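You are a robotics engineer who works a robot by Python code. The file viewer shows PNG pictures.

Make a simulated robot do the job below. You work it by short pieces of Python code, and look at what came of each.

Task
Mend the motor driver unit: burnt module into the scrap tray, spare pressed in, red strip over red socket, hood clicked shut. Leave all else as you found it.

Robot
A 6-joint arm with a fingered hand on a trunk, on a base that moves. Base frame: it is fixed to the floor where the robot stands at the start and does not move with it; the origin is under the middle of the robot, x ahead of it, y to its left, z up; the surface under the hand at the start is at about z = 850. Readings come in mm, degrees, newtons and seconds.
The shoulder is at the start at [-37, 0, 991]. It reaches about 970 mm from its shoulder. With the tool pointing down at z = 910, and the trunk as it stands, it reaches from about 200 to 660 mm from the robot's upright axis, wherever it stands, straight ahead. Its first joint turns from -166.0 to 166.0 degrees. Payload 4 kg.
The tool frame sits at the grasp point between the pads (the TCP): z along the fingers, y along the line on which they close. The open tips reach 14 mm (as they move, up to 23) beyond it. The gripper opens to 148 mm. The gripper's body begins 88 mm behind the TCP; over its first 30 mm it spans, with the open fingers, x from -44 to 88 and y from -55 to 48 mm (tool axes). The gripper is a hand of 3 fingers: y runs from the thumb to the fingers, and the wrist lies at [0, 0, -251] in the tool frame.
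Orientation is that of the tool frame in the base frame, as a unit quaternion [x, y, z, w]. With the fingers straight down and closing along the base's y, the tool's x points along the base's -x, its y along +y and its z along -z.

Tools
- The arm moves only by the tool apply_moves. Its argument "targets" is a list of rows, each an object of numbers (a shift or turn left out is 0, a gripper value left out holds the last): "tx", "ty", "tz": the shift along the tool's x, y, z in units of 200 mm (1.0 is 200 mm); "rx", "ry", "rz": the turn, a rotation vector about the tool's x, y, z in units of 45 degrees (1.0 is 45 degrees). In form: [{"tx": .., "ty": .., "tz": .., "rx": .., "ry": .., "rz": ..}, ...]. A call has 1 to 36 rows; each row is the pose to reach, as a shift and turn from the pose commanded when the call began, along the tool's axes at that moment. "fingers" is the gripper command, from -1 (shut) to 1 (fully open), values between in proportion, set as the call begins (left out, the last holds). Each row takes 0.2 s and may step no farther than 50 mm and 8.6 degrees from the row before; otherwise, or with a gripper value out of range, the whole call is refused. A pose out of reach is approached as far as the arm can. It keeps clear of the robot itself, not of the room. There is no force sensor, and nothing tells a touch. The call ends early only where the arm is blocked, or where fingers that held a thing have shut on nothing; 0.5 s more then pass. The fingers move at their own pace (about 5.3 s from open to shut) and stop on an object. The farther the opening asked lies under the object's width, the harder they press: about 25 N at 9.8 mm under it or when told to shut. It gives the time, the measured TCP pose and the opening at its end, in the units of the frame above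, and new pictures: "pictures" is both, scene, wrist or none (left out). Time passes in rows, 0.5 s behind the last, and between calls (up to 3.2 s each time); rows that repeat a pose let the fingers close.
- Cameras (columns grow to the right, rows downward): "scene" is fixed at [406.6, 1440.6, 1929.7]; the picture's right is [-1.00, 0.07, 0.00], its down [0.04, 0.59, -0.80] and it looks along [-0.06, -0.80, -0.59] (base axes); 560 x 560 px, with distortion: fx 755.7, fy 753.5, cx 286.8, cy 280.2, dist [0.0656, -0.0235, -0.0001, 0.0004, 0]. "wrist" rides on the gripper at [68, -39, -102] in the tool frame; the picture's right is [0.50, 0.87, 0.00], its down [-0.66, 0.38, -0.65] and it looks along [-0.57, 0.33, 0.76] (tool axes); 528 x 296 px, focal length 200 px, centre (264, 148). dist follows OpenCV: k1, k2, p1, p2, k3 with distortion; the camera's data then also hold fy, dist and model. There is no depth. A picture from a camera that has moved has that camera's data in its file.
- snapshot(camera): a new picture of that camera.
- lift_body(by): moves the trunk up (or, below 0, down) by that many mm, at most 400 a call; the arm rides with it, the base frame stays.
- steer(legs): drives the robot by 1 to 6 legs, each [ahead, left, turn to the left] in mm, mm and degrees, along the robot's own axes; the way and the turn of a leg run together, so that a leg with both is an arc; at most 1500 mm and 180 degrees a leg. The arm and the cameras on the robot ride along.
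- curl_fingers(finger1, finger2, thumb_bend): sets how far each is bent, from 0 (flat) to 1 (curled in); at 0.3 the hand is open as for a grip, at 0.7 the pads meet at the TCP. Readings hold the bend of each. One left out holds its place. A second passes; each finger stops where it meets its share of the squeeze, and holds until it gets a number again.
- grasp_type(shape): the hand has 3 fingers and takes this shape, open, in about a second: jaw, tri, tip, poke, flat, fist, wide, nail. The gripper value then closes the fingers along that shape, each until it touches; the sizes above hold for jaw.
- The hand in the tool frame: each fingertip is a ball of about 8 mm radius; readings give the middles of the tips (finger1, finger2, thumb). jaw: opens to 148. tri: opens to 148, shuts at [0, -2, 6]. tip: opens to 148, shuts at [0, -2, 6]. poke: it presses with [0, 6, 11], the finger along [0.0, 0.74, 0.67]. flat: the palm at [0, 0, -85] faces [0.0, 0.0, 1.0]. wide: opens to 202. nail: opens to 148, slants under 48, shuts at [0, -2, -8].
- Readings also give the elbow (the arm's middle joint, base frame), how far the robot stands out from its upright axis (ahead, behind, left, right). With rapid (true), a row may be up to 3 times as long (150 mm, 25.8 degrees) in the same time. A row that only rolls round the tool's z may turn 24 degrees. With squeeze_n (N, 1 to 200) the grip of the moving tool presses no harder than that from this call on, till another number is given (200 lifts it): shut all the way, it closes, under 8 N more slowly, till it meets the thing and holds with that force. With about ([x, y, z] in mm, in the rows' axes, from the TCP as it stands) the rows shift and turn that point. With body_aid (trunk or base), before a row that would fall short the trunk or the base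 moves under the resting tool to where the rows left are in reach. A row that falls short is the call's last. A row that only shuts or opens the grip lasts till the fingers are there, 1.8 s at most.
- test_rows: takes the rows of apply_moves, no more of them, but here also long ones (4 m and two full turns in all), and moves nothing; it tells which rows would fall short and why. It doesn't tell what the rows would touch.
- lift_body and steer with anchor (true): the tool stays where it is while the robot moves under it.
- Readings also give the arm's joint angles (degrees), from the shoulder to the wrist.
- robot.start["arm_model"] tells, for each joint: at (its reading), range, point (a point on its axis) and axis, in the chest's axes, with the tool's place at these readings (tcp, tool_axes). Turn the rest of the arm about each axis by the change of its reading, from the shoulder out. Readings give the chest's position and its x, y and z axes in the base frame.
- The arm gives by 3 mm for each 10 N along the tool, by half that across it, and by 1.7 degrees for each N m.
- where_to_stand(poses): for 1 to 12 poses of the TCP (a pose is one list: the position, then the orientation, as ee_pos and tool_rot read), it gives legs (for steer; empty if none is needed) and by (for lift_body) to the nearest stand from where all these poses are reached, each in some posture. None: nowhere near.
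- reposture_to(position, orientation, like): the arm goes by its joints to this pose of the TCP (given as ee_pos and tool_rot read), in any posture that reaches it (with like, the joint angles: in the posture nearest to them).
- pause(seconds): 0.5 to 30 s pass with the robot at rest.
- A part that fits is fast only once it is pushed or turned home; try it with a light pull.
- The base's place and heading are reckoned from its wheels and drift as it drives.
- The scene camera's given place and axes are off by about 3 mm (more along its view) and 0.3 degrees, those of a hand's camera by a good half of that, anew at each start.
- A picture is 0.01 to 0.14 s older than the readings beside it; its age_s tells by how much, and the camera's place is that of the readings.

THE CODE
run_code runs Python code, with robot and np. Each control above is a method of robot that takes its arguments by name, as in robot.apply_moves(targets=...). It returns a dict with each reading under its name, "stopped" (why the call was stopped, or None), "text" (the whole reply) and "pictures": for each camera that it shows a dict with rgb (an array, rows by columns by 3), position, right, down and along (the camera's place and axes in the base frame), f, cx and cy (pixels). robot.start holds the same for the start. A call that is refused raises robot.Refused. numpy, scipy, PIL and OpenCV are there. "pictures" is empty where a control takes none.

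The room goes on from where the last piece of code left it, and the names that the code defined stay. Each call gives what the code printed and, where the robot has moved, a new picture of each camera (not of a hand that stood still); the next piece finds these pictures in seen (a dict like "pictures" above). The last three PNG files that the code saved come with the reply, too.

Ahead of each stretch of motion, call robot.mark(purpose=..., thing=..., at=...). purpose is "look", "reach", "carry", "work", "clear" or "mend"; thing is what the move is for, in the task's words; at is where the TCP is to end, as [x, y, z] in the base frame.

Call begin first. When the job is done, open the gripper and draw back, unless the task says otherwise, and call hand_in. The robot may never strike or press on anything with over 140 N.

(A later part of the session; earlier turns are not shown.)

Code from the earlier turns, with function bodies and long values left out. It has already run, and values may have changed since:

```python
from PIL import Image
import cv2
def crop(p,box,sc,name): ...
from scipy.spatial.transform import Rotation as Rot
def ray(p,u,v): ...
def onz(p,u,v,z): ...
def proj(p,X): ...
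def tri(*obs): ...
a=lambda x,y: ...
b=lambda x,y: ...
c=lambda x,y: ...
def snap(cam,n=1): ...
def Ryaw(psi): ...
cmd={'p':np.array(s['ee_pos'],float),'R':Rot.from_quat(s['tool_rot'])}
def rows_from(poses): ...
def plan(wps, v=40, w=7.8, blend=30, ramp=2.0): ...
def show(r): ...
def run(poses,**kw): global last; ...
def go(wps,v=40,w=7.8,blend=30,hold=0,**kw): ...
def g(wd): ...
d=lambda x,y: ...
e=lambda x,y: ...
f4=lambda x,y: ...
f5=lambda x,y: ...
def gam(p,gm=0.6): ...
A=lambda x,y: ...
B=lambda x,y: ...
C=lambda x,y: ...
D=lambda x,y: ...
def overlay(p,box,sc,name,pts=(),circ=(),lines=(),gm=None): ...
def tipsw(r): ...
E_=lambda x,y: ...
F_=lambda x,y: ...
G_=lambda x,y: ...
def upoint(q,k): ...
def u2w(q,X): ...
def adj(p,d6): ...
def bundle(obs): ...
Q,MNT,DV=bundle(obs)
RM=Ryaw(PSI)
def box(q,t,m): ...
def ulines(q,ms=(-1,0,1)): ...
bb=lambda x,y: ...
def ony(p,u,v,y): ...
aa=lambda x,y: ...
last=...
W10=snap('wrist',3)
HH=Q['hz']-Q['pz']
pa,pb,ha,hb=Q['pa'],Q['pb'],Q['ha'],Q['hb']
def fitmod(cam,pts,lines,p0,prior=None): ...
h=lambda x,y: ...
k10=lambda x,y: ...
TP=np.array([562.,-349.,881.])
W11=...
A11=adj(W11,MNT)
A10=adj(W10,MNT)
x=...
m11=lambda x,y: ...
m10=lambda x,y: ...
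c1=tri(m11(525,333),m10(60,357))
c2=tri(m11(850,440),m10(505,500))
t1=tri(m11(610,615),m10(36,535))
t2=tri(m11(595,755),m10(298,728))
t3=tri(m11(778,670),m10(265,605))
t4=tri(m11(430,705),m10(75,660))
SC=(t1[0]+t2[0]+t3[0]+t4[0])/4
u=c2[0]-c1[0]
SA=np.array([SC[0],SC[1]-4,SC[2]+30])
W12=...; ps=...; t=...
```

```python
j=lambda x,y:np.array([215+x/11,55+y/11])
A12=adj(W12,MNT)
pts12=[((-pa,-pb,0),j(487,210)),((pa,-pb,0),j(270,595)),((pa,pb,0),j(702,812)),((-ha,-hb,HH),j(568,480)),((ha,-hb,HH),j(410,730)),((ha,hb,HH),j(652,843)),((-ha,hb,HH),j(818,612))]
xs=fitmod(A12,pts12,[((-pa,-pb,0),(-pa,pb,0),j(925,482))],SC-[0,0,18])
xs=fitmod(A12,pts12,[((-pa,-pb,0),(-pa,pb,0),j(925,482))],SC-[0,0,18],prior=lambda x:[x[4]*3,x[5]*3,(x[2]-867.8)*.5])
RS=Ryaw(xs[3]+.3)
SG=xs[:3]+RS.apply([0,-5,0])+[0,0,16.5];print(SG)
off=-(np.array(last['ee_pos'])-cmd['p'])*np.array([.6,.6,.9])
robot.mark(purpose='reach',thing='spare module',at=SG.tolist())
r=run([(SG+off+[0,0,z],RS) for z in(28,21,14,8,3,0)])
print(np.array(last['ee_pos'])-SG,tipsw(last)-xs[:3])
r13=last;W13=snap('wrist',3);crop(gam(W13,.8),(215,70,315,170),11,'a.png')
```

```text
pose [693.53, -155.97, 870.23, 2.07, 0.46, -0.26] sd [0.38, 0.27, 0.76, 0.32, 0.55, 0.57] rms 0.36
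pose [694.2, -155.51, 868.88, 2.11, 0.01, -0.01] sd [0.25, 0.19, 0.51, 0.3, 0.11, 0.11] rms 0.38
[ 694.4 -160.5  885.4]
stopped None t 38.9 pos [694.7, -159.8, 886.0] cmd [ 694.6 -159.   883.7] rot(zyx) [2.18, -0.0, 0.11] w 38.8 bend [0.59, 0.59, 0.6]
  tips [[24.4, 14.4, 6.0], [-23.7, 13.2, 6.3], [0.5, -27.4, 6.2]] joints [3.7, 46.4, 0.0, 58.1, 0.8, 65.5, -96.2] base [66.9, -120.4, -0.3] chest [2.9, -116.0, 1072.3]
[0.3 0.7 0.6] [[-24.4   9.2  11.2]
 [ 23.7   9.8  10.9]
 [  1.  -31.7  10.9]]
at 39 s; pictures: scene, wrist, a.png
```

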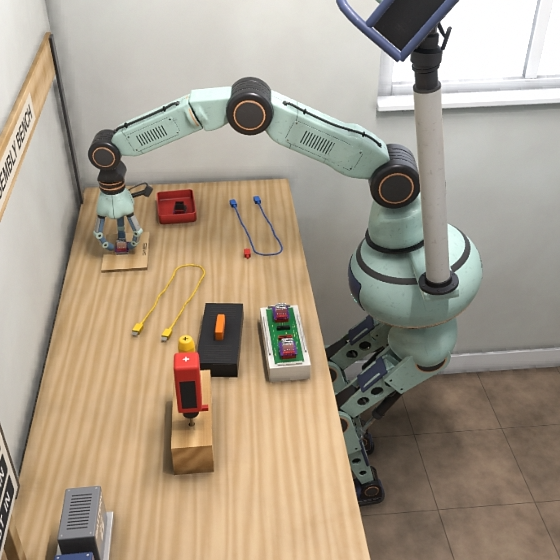

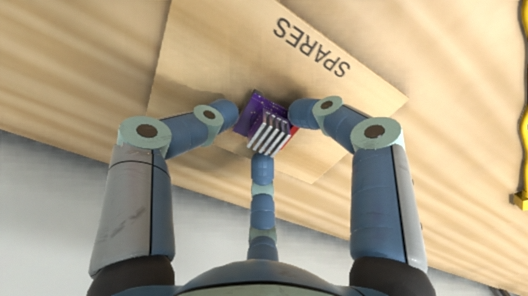

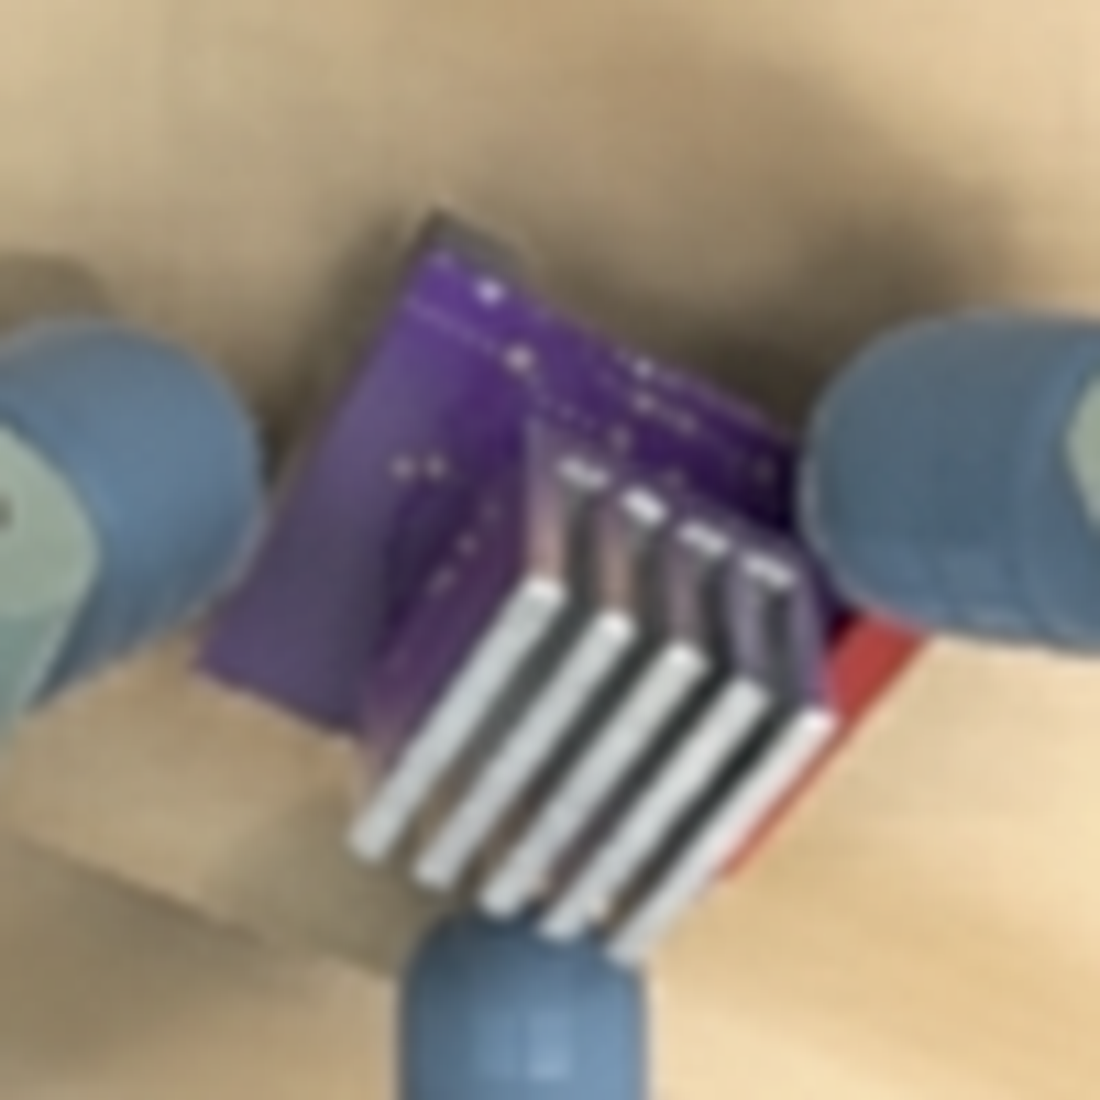

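```python
j=lambda x,y:np.array([215+x/11,70+y/11])
A13=adj(W13,MNT)
x13=fitmod(A13,[((-pa,-pb,0),j(435,242)),((pa,-pb,0),j(190,668)),((-ha,-hb,HH),j(532,574)),((ha,-hb,HH),j(345,850)),((ha,hb,HH),j(630,972)),((-ha,hb,HH),j(840,720))],[((-pa,-pb,0),(-pa,pb,0),j(805,440)),((pa,-pb,0),(pa,pb,0),j(350,738))],xs[:3],prior=lambda x:[x[4]*3,x[5]*3])
r=run([(cmd['p'],cmd['R'])],fingers=-1)
r14=last;W14=snap('wrist',2);print(tipsw(last)-x13[:3])
p0=cmd['p'].copy()
robot.mark(purpose='carry',thing='spare module',at=[314.6,229,921])
r=run([(p0+[0,0,z],RS) for z in(2,4,7,10,14,19,25,30)])
r15=last;W15=snap('wrist',3)
crop(gam(W14,.8),(215,70,315,170),11,'a.png');crop(gam(W15,.8),(215,70,315,170),11,'b.png')
```

```text
pose [692.13, -157.4, 870.5, 1.99, 0.03, 0.01] sd [0.31, 0.2, 0.5, 0.31, 0.11, 0.11] rms 0.3
stopped None t 40.6 pos [694.2, -158.8, 885.5] cmd [ 694.6 -159.   883.7] rot(zyx) [2.06, -0.23, 0.11] w 21.8 bend [0.62, 0.63, 0.66]
  tips [[22.4, 10.3, 6.5], [-19.0, 8.1, 6.3], [0.6, -10.7, 3.4]] joints [3.8, 46.3, 0.0, 58.1, 0.8, 65.6, -96.3] base [66.9, -120.4, -0.3] chest [2.9, -116.1, 1072.4]
[[-20.7   8.1   8.4]
 [ 20.8   7.4   8.8]
 [  1.9 -12.1  11.6]]
stopped None t 42.6 pos [694.3, -161.2, 915.9] cmd [ 694.6 -159.   913.7] rot(zyx) [2.06, -0.23, 0.11] w 18.6 bend [0.66, 0.68, 0.68]
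  tips [[16.8, 5.4, 2.7], [-15.0, 2.4, 2.4], [0.0, -4.7, 1.5]] joints [3.8, 44.5, 0.0, 56.7, 0.8, 68.9, -96.2] base [66.9, -120.4, -0.3] chest [2.9, -116.1, 1072.4]
at 43 s; pictures: scene, wrist, a.png, b.png
```

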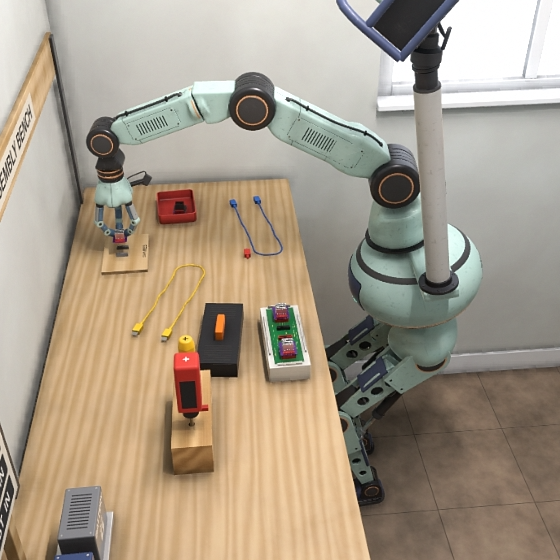

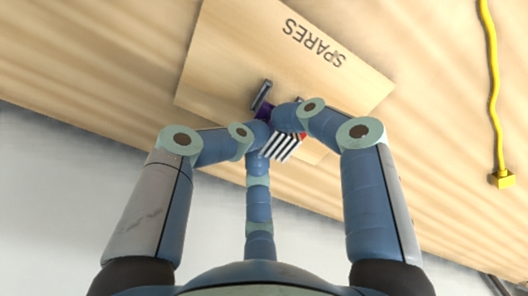

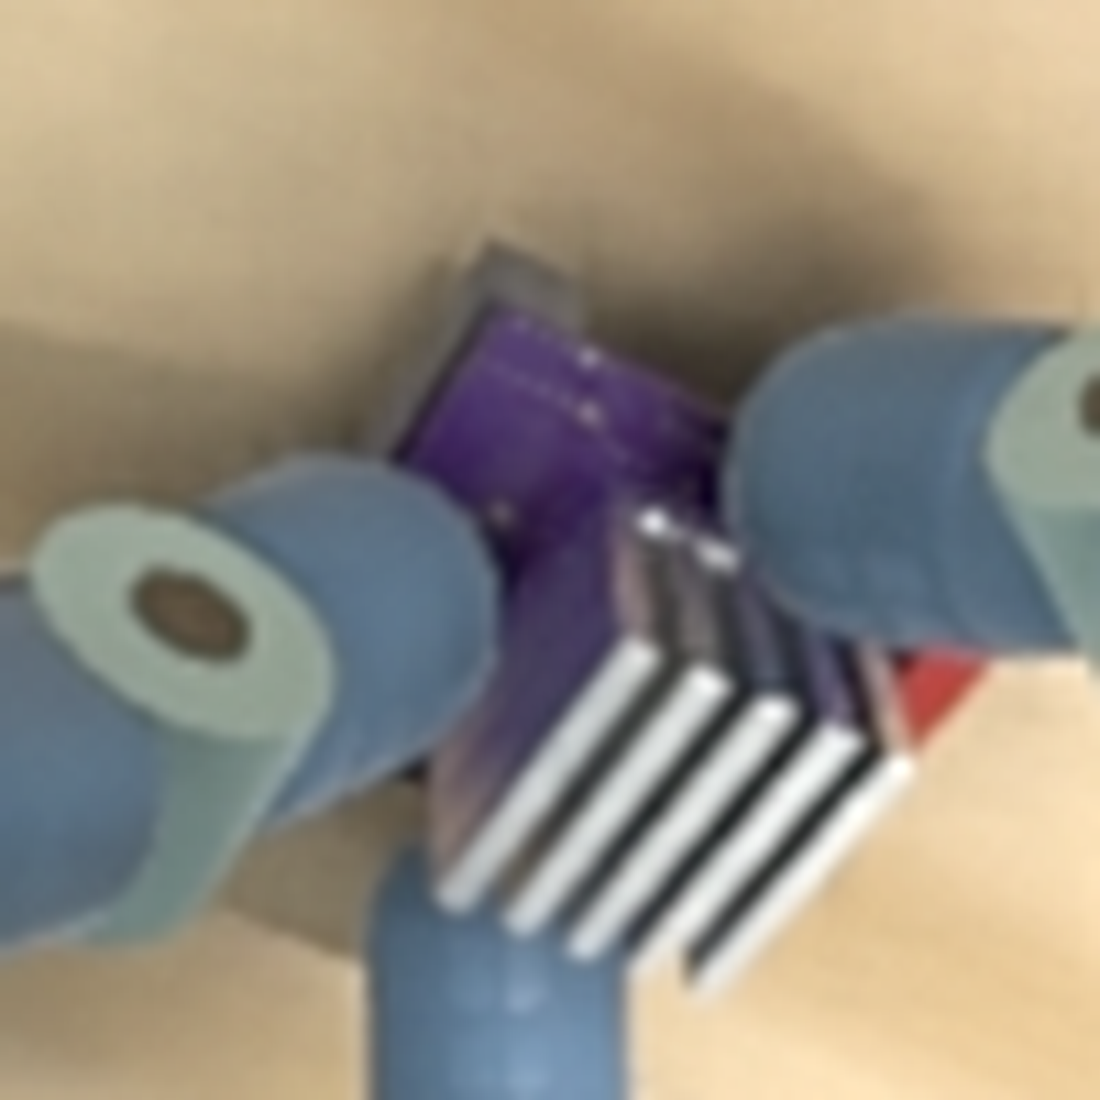

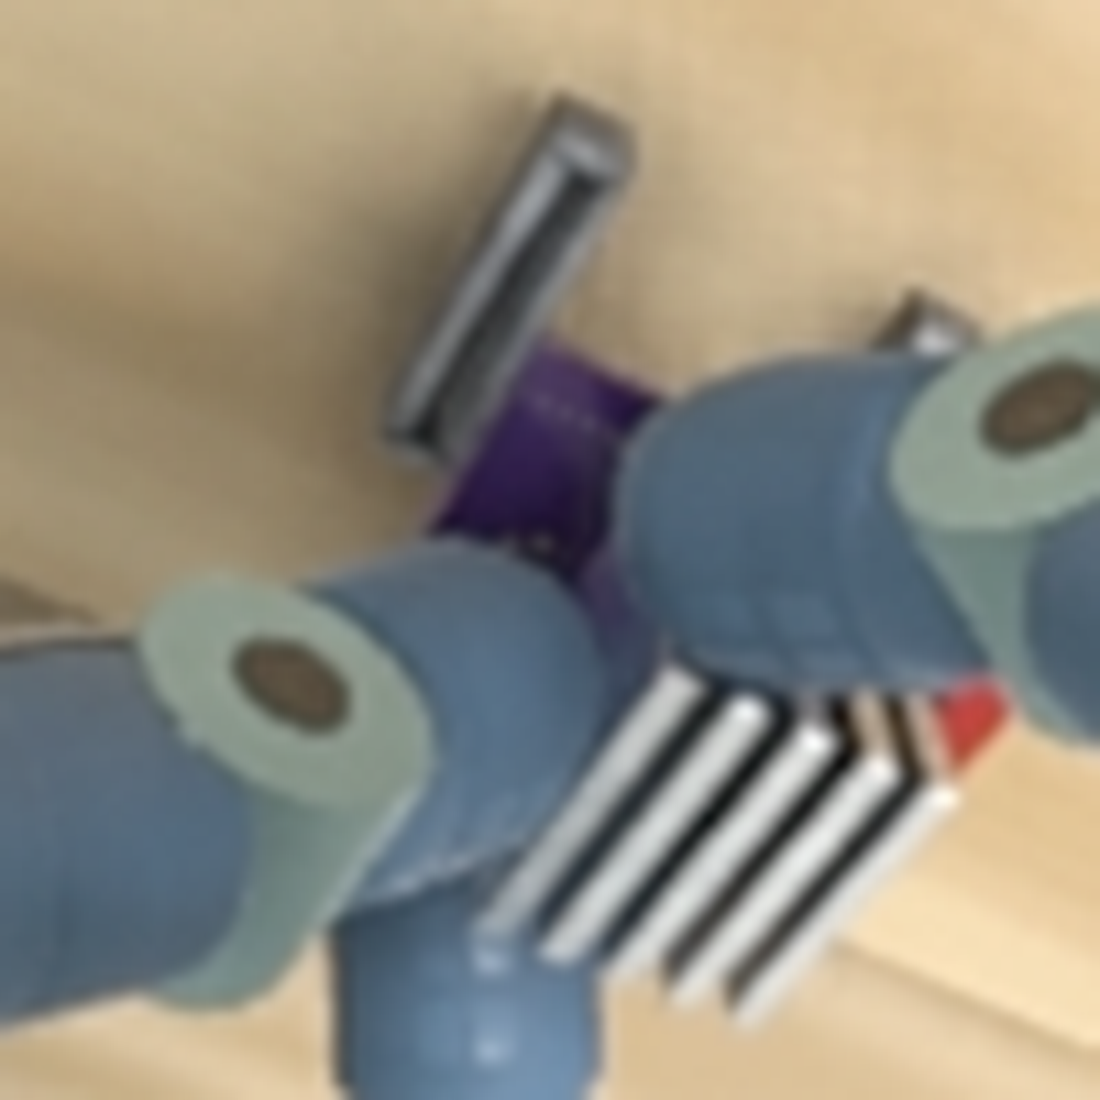

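```python
x14=fitmod(adj(W14,MNT),[((-pa,-pb,0),j(507,308)),((-ha,-hb,HH),j(633,637)),((ha,-hb,HH),j(433,902)),((ha,hb,HH),j(712,1008)),((-ha,hb,HH),j(920,765))],[((-pa,-pb,0),(-pa,pb,0),j(730,420)),((-pa,-pb,0),(pa,-pb,0),j(402,462))],xs[:3]);print(x14[:3]-r14['ee_pos'])
x15=fitmod(adj(W15,MNT),[((-pa,-pb,0),j(550,335)),((-ha,-hb,HH),j(675,665)),((ha,-hb,HH),j(472,925)),((ha,hb,HH),j(755,1032)),((-ha,hb,HH),j(962,797))],[((-pa,-pb,0),(-pa,pb,0),j(665,398)),((-pa,-pb,0),(pa,-pb,0),j(425,535))],xs[:3]+[0,0,30]);print(x15[:3]-r15['ee_pos'])
print(Rot.from_euler('ZYX',x15[3:],degrees=True).inv().apply(tipsw(r15)-x15[:3]))
print(x13[:3]-r13['ee_pos'])
S15=snap('scene',3);crop(S15,(88,200,152,272),15,'a.png')
```

```text
pose [692.96, -153.76, 869.84, 0.99, -0.85, -5.46] sd [0.39, 0.31, 0.53, 0.51, 0.83, 0.83] rms 0.21
[ -1.2   5.  -15.7]
pose [693.75, -149.77, 900.56, 1.76, -0.21, -3.5] sd [0.42, 0.32, 0.54, 0.53, 0.87, 0.81] rms 0.2
[ -0.6  11.4 -15.3]
[[-16.6  -6.9  12.2]
 [ 15.2  -9.7  12.4]
 [  0.3 -17.   12.8]]
[ -2.6   2.4 -15.5]
at 43 s; pictures: a.png
```

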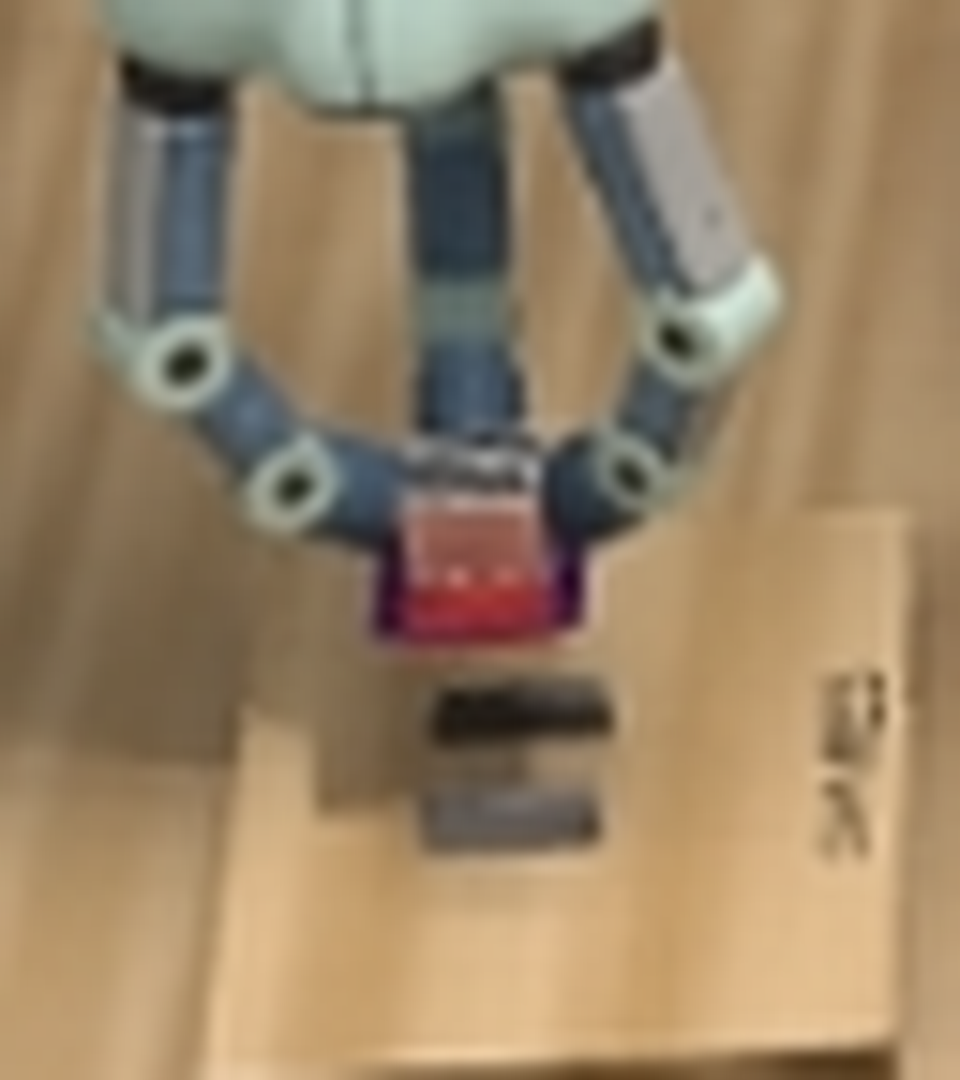

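```python
A14=adj(W14,MNT);A15=adj(W15,MNT)
print('holder foot',tri(m11(480,215),m10(183,322)))
for z in(855,856.5):
    print(z,onz(A13,*j(440,205),z),onz(A14,*j(492,238),z),onz(A15,*j(562,92),z),onz(A15,*j(915,288),z),onz(A15,*j(632,135),z))
for z in(863,865,867): print(z,'slot',onz(A15,*j(592,172),z),onz(A15,*j(432,440),z))
def ortho(p,x0,y0,x1,y1,z,s=4):
    xx,yy=np.meshgrid(np.arange(x0,x1,1/s),np.arange(y1,y0,-1/s));uv=proj(p,np.c_[xx.ravel(),yy.ravel(),np.full(xx.size,z)]).reshape(*xx.shape,2).astype(np.float32)-.5
    return cv2.remap(p['rgb'],uv[...,0],uv[...,1],cv2.INTER_CUBIC)
o=[ortho(p,610,-250,750,-50,856,3) for p in(A12,A14,A15)]
Image.fromarray(np.hstack(o)).save('a.png')
gr=[cv2.cvtColor(ortho(p,625,-205,662,-105,856,6),cv2.COLOR_RGB2GRAY).astype(np.float32) for p in(A12,A13,A14,A15)]
for q in gr[1:]:
    sh,_=cv2.phaseCorrelate(gr[0]-gr[0].mean(),q-q.mean());M=np.array([[1,0,sh[0]],[0,1,sh[1]]],np.float32)
    _,M=cv2.findTransformECC(gr[0],q,M,cv2.MOTION_EUCLIDEAN)
    pc=np.array([(694.2-625)*6,(-105+156)*6,1]);dv=(M@pc-pc[:2])/6;print('shift',dv*[1,-1],'turn',-np.degrees(np.arctan2(M[1,0],M[0,0])))
```

```text
holder foot (array([ 679.7, -175.1,  856.4]), [0.3, 0.3])
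855 [ 679.9 -175.8  855. ] [ 679.8 -173.   855. ] [ 680.3 -167.2  855. ] [ 678.7 -135.1  855. ] [ 680.2 -161.   855. ]
856.5 [ 679.3 -176.1  856.5] [ 679.2 -173.4  856.5] [ 679.8 -167.6  856.5] [ 678.2 -135.7  856.5] [ 679.8 -161.4  856.5]
863 slot [ 681.5 -164.   863. ] [ 706.7 -162.7  863. ]
865 slot [ 680.8 -164.5  865. ] [ 705.7 -163.2  865. ]
867 slot [ 680.1 -165.   867. ] [ 704.6 -163.7  867. ]
shift [-1.4 -2.1] turn -0.5043074
shift [-1.6 -0.7] turn -1.7694005
shift [-0.5  0.8] turn 0.24747118
at 43 s; pictures: a.png
```

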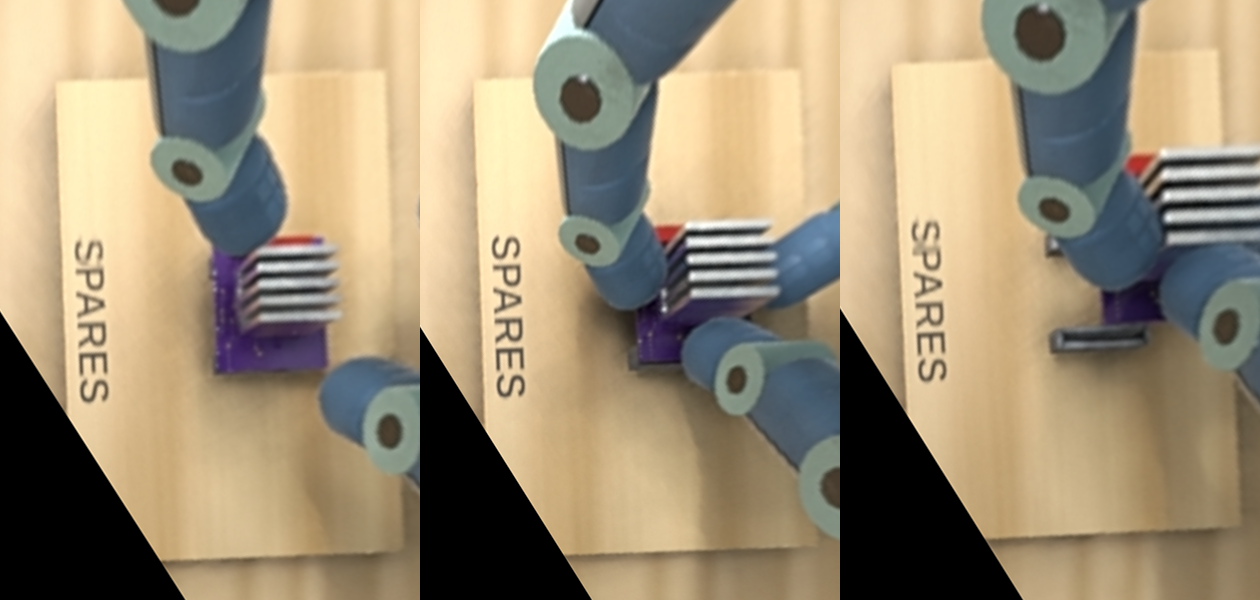

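```python
def aim(xm,pd,yaw,k=1.0):
    Rm=Rot.from_euler('ZYX',xm[3:],degrees=True);dR=Rot.from_euler('ZYX',[yaw,xm[4]*(1-k),xm[5]*(1-k)],degrees=True)*Rm.inv()
    return np.array(pd)+dR.apply(cmd['p']-xm[:3]),dR*cmd['R']
pT,RT=aim(x15,[692.4,-148.4,870],2.8)
robot.mark(purpose='mend',thing='spare module',at=pT.tolist())
ps=plan([(pT+[0,0,9],RT)],v=7)
r=run(ps);r16=last;W16=snap('wrist',3);crop(gam(W16,.8),(215,70,315,170),11,'a.png')
```

```text
stopped None t 44.1 pos [692.7, -160.7, 892.9] cmd [ 693.5 -158.4  891.6] rot(zyx) [2.75, -0.2, 3.55] w 18.5 bend [0.66, 0.68, 0.68]
  tips [[16.8, 5.4, 2.7], [-13.5, 3.6, 3.1], [0.0, -4.7, 1.5]] joints [5.2, 46.1, 0.0, 57.5, 4.8, 67.0, -100.0] base [66.9, -120.4, -0.3] chest [2.9, -116.0, 1072.4]
at 44 s; pictures: scene, wrist, a.png
```

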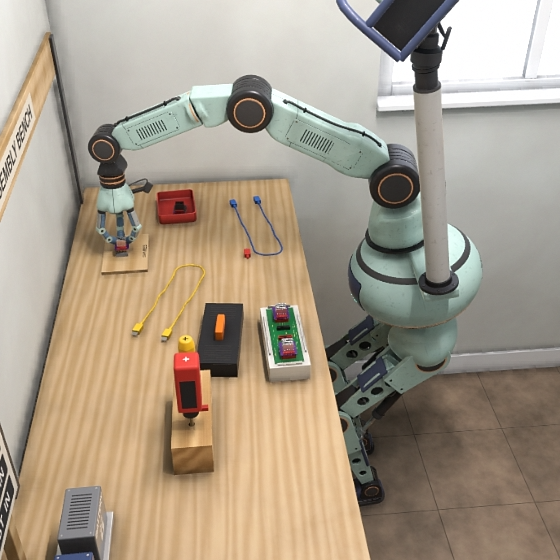

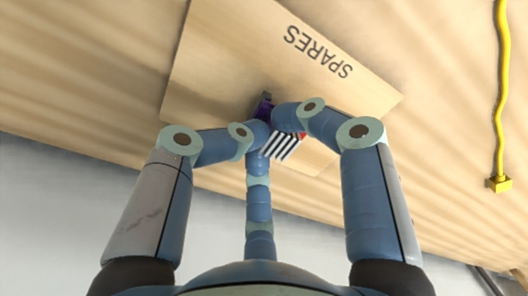

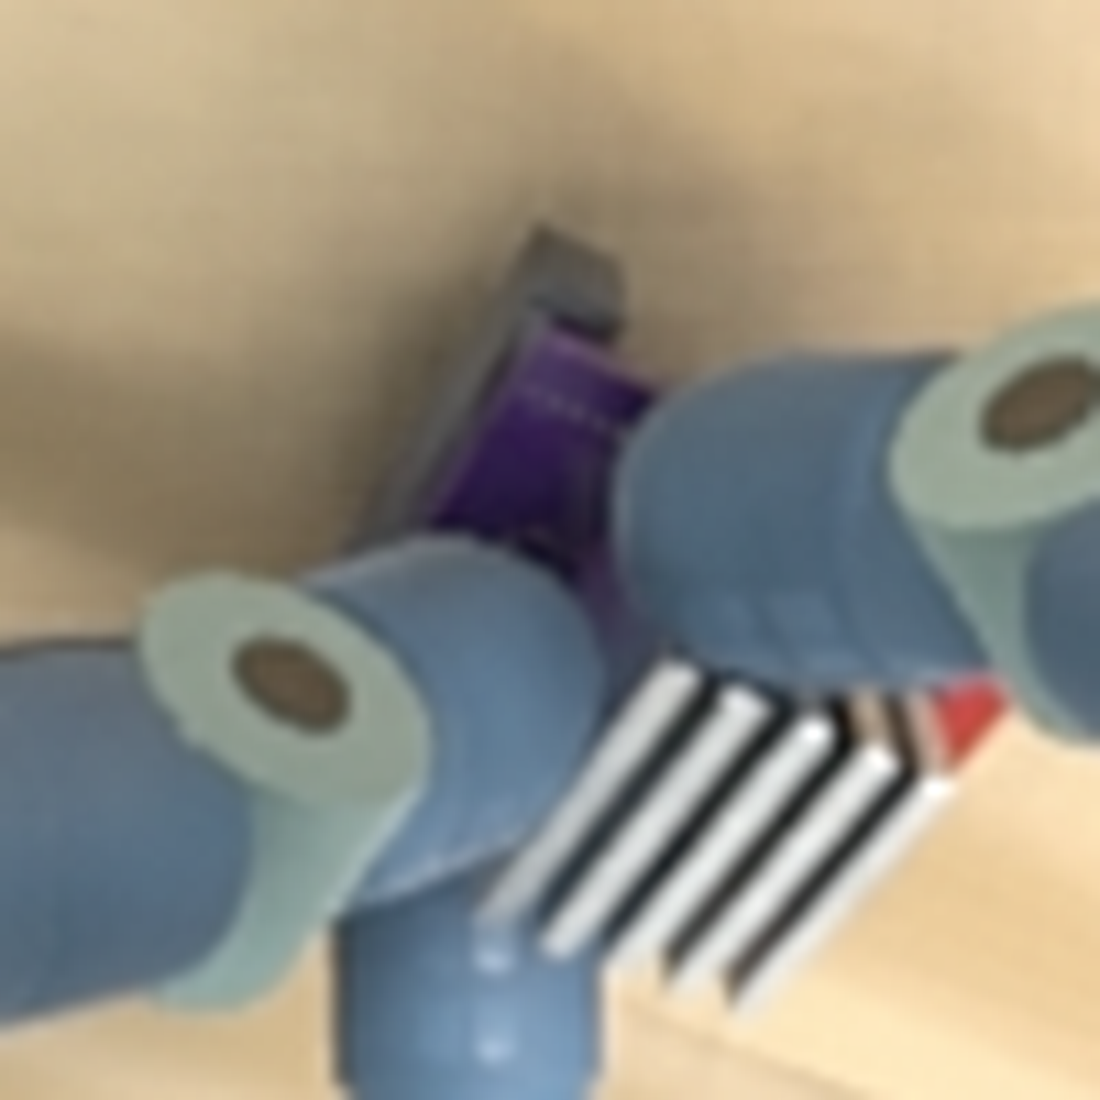

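```python
A16=adj(W16,MNT)
x16=fitmod(A16,[((-pa,-pb,0),j(542,320)),((-ha,-hb,HH),j(670,656)),((ha,-hb,HH),j(472,915)),((ha,hb,HH),j(752,1025)),((-ha,hb,HH),j(958,788))],[((-pa,-pb,0),(-pa,pb,0),j(668,388)),((-pa,-pb,0),(pa,-pb,0),j(422,528))],xs[:3]+[0,0,10]);print(x16[:3]-r16['ee_pos'])
for z in(856.5,858):
    f13=onz(A13,*j(440,205),z);f16=onz(A16,*j(542,222),z)
    tg=f16+Rot.from_euler('z',.8,degrees=True).apply(x13[:3]-f13);print(z,f16,tg,tg-x16[:3])
```

```text
pose [691.11, -150.67, 878.31, 3.06, 0.32, 0.21] sd [0.41, 0.34, 0.52, 0.55, 0.84, 0.8] rms 0.31
[ -1.6  10.  -14.6]
856.5 [ 678.5 -168.4  856.5] [ 691.  -149.5  870.5] [-0.1  1.2 -7.8]
858 [ 677.9 -168.9  858. ] [ 691.1 -149.7  870.5] [-0.   1.  -7.8]
at 44 s; pictures: none, as the robot has not moved
```

```python
p0=cmd['p'].copy()
r=run([(p0+[0,.8,-1.5],RT),(p0+[0,1,-4.5],RT),(p0+[0,1,-7.5],RT)])
W17=snap('wrist',2);r17=last;crop(gam(W17,.8),(215,70,315,170),11,'a.png')
```

```text
stopped None t 45.1 pos [693.6, -158.4, 885.5] cmd [ 693.5 -157.4  884.1] rot(zyx) [2.75, -0.2, 3.55] w 18.5 bend [0.66, 0.68, 0.68]
  tips [[16.8, 5.4, 2.7], [-13.5, 3.6, 3.1], [0.0, -4.7, 1.5]] joints [5.1, 46.4, 0.0, 58.1, 4.8, 66.0, -100.0] base [66.9, -120.4, -0.3] chest [2.9, -116.1, 1072.4]
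at 45 s; pictures: scene, wrist, a.png
```

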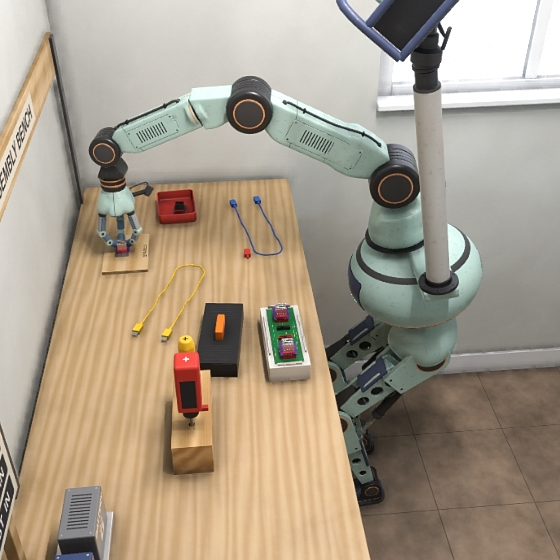

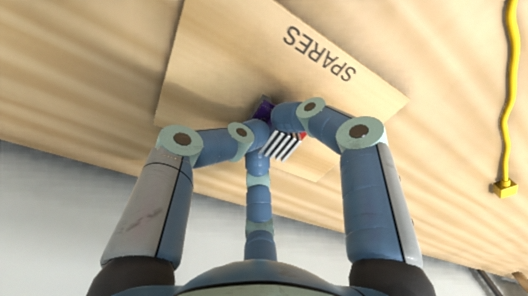

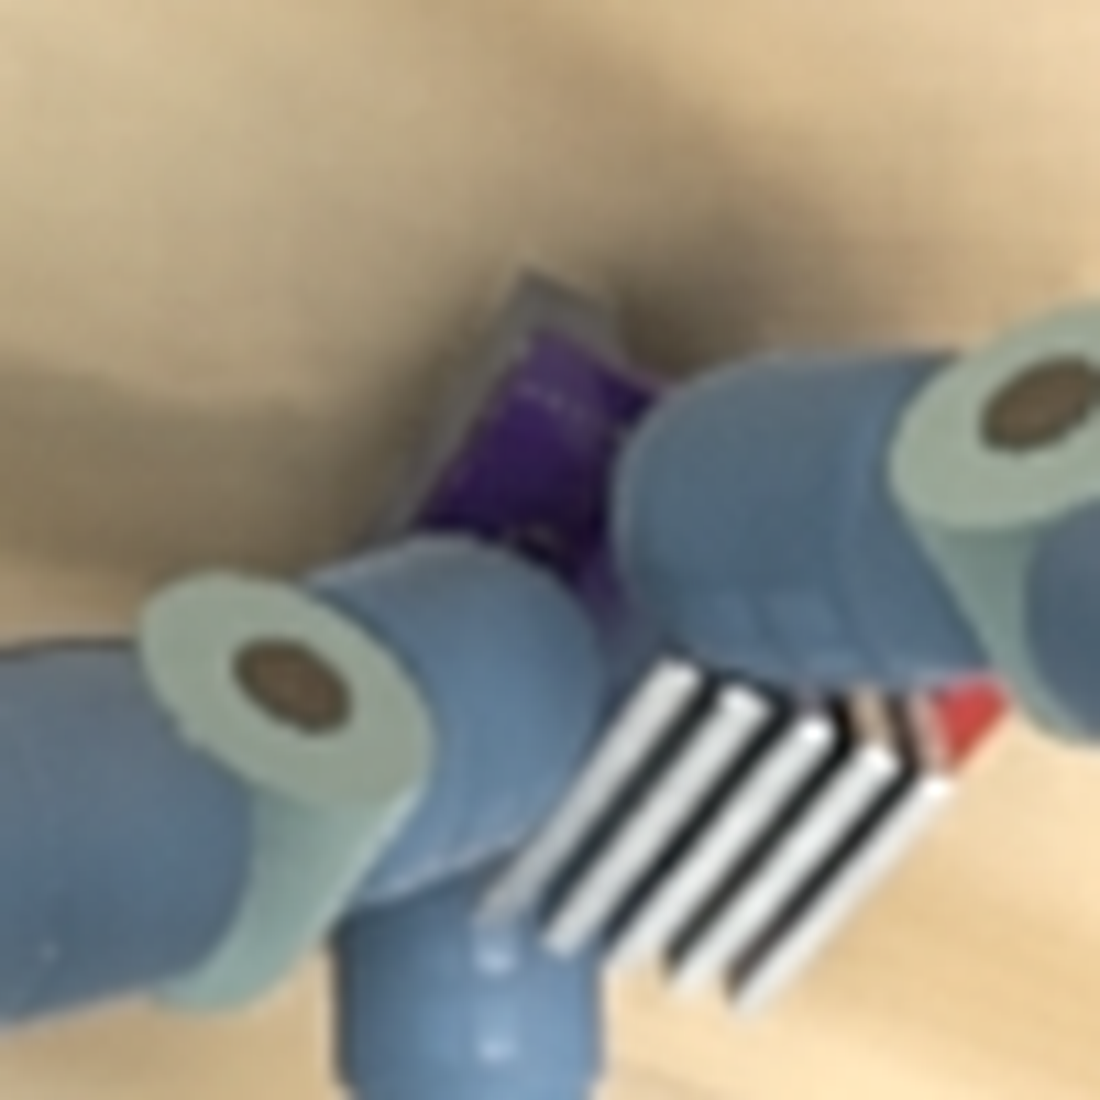

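```python
r=run([(cmd['p'],cmd['R'])],fingers=g(36))
RS=Ryaw(3.1)
err=np.array(r17['ee_pos'])-cmd['p']
SG=np.array([692.3,-151.8,888.5])
r=go([(SG-err,RS)],v=6,w=2.5)
r18=last;W18=snap('wrist',3);crop(gam(W18,.8),(215,70,315,170),11,'a.png')
```

```text
stopped None t 46.2 pos [693.7, -158.3, 885.9] cmd [ 693.5 -157.4  884.1] rot(zyx) [2.75, -0.2, 3.55] w 36.1 bend [0.6, 0.6, 0.6]
  tips [[22.8, 13.1, 6.0], [-23.0, 12.2, 6.1], [-0.3, -24.1, 5.9]] joints [5.0, 46.4, 0.0, 58.1, 4.8, 66.1, -100.0] base [66.9, -120.4, -0.3] chest [2.9, -116.1, 1072.4]
stopped None t 46.9 pos [692.2, -151.4, 889.1] cmd [ 692.2 -150.8  887.1] rot(zyx) [2.98, -0.35, 0.11] w 36.8 bend [0.6, 0.6, 0.6]
  tips [[22.8, 13.1, 6.0], [-23.0, 12.2, 6.1], [0.3, -26.3, 6.4]] joints [3.1, 45.4, 0.0, 59.4, 0.8, 65.1, -96.4] base [66.9, -120.4, -0.3] chest [2.8, -115.8, 1072.4]
at 47 s; pictures: scene, wrist, a.png
```

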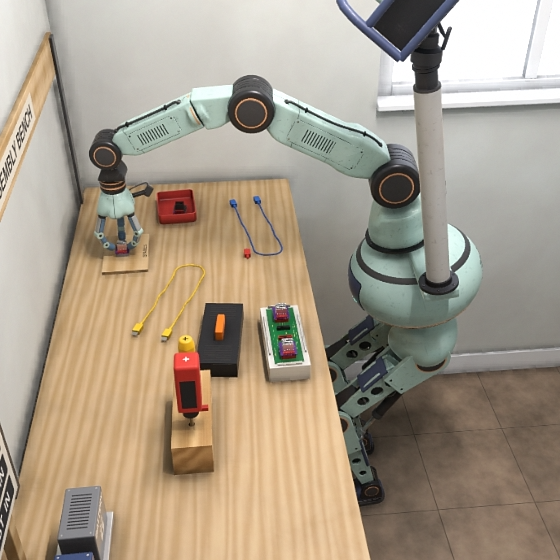

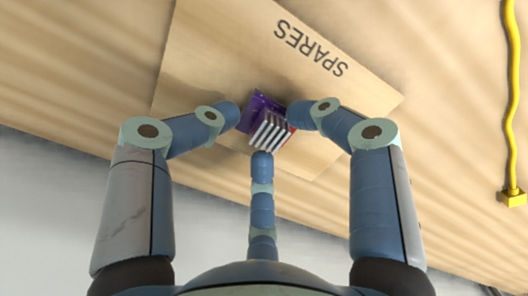

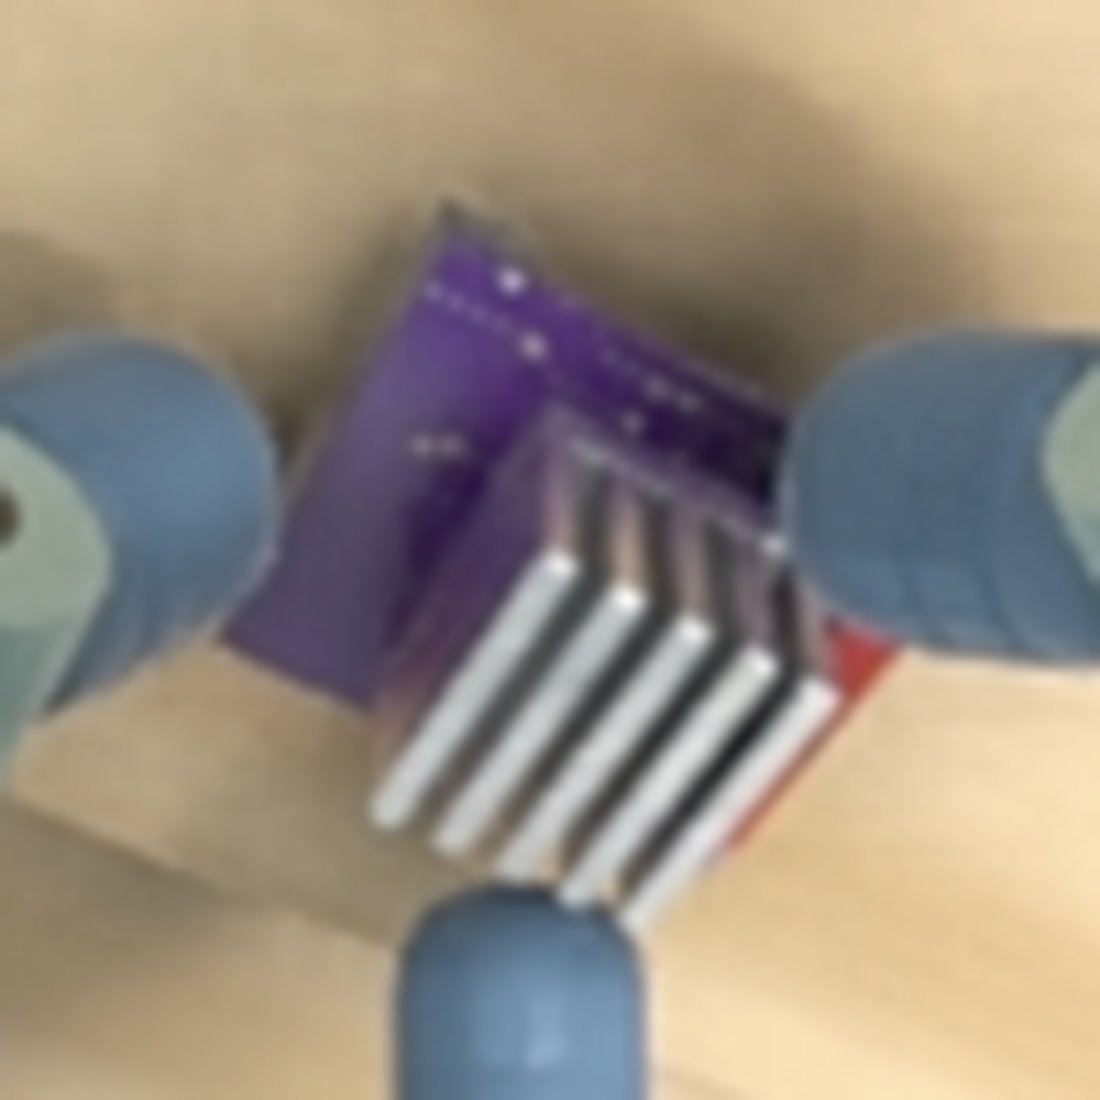

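```python
A18=adj(W18,MNT)
x18=fitmod(A18,[((-pa,-pb,0),j(455,228)),((pa,-pb,0),j(213,645)),((-ha,-hb,HH),j(552,546)),((ha,-hb,HH),j(366,818)),((ha,hb,HH),j(642,937)),((-ha,hb,HH),j(843,692))],[((-pa,-pb,0),(-pa,pb,0),j(790,418)),((pa,-pb,0),(pa,pb,0),j(372,714))],xs[:3],prior=lambda x:[x[4]*.5,x[5]*.5])
rel=x18[:3]-r18['ee_pos'];print(rel,tipsw(r18)-x18[:3])
if abs(rel[0])<1.5 and 2<rel[1]<5.5 and -19.7<rel[2]<-17:
    r=robot.curl_fingers(finger1=.7,finger2=.7,thumb_bend=.672);last=r;show(r);r19=r
    print(tipsw(r)-x18[:3])
    W19=snap('wrist',3);crop(gam(W19,.8),(215,70,315,170),11,'a.png')
```

```text
pose [691.4, -148.29, 868.43, 2.59, 0.0, 0.12] sd [0.35, 0.23, 0.57, 0.36, 0.41, 0.49] rms 0.28
[ -0.8   3.1 -20.7] [[-22.6   8.8  14.6]
 [ 23.2  10.3  14.7]
 [  1.9 -29.4  14.2]]
at 47 s; pictures: none, as the robot has not moved
```

```python
from scipy.ndimage import map_coordinates,gaussian_filter1d
o=[ortho(p,615,-250,750,-55,856.4,4) for p in(A13,A18)]
Image.fromarray(np.hstack(o)).resize((1350,975)).save('a.png')
crop(np.vstack([W13['rgb'][0:190,135:420],W18['rgb'][0:190,135:420]]),(0,0,285,380),4,'b.png')
```

```text
at 47 s; pictures: a.png, b.png
```

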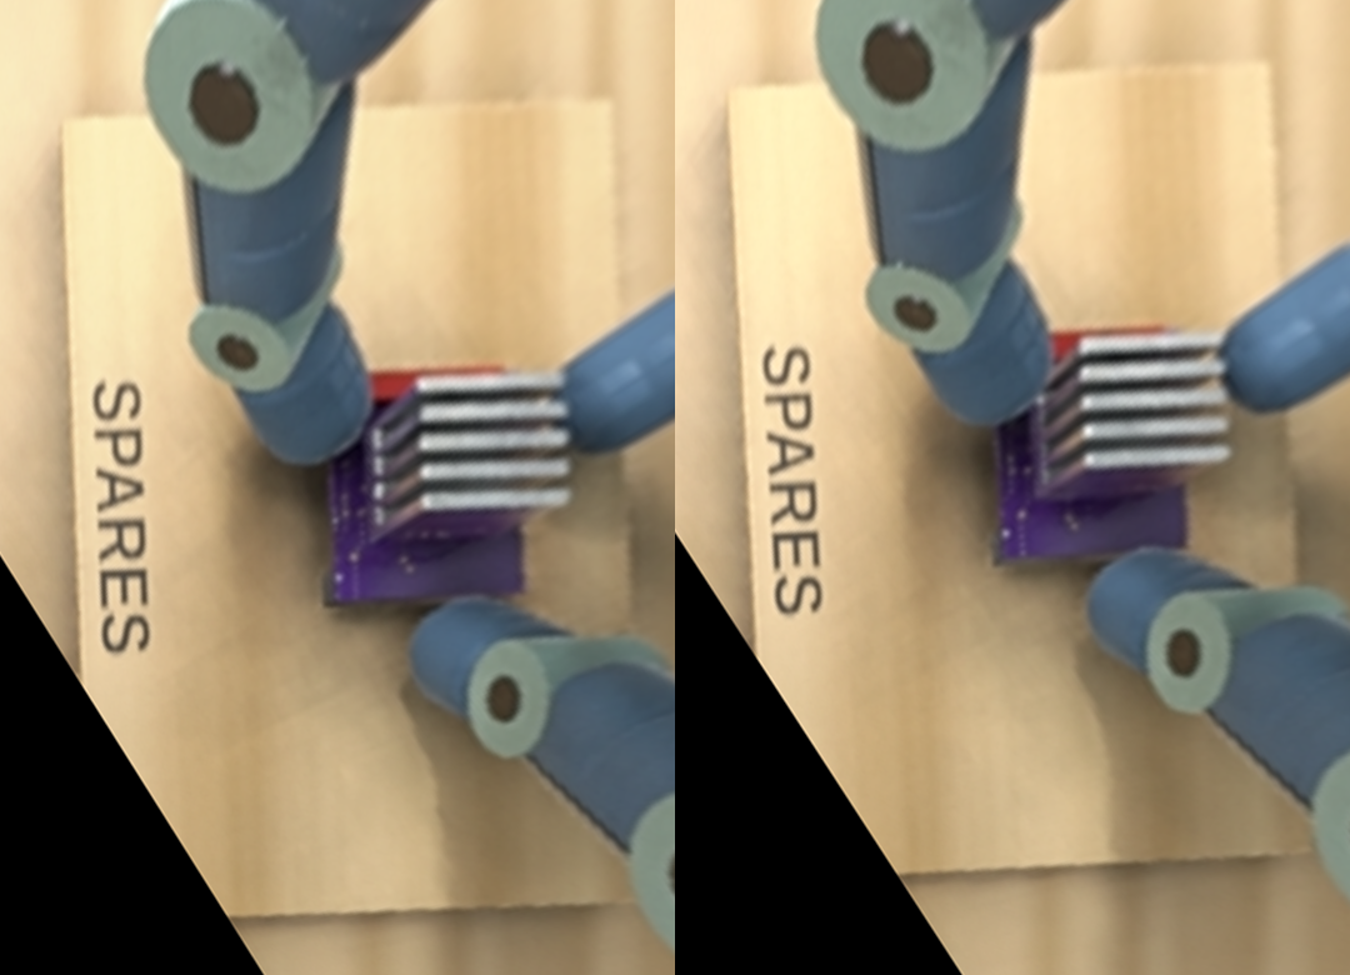

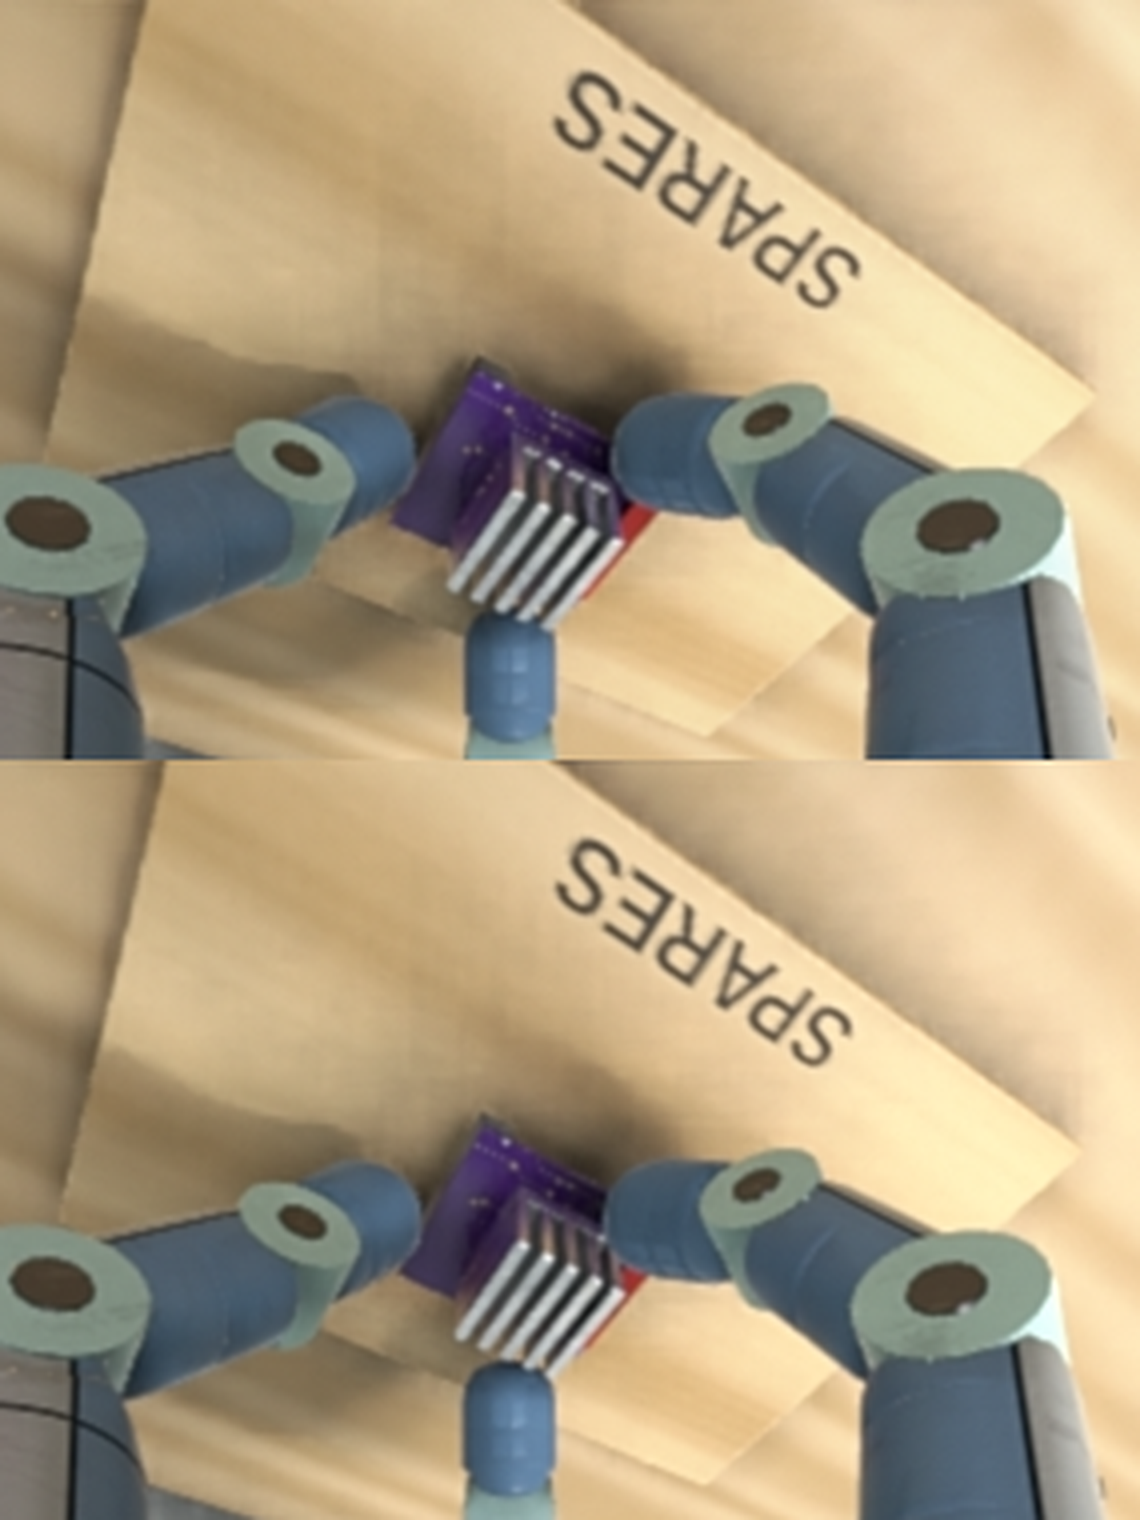

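```python
r=run([(cmd['p']+[-.3,0,-2.2],RS)])
r=robot.curl_fingers(finger1=.7,finger2=.7,thumb_bend=.672);last=r;show(r);r19=r
print(tipsw(r)-x18[:3])
W19=snap('wrist',3);crop(gam(W19,.8),(215,70,315,170),11,'a.png')
```

```text
stopped None t 47.4 pos [690.9, -152.4, 886.6] cmd [ 691.9 -150.8  884.9] rot(zyx) [2.98, -0.35, 0.11] w 36.8 bend [0.6, 0.6, 0.6]
  tips [[22.8, 13.1, 6.0], [-23.0, 12.2, 6.1], [0.3, -26.3, 6.4]] joints [3.1, 45.4, 0.0, 59.8, 0.8, 64.6, -96.4] base [66.9, -120.4, -0.3] chest [2.9, -116.0, 1072.4]
stopped None t 48.5 pos [689.7, -151.7, 889.1] cmd [ 691.9 -150.8  884.9] rot(zyx) [2.86, -0.35, 0.11] w 15.3 bend [0.61, 0.61, 0.66]
  tips [[18.3, 9.0, 11.1], [-20.1, 8.9, 10.7], [0.3, -13.4, 5.9]] joints [3.2, 45.2, 0.0, 59.7, 0.9, 64.8, -96.5] base [66.9, -120.4, -0.3] chest [2.5, -115.9, 1072.4]
[[-20.4   4.7   9.5]
 [ 18.    6.5  10.1]
 [ -1.3 -16.8  14.7]]
at 49 s; pictures: scene, wrist, a.png
```

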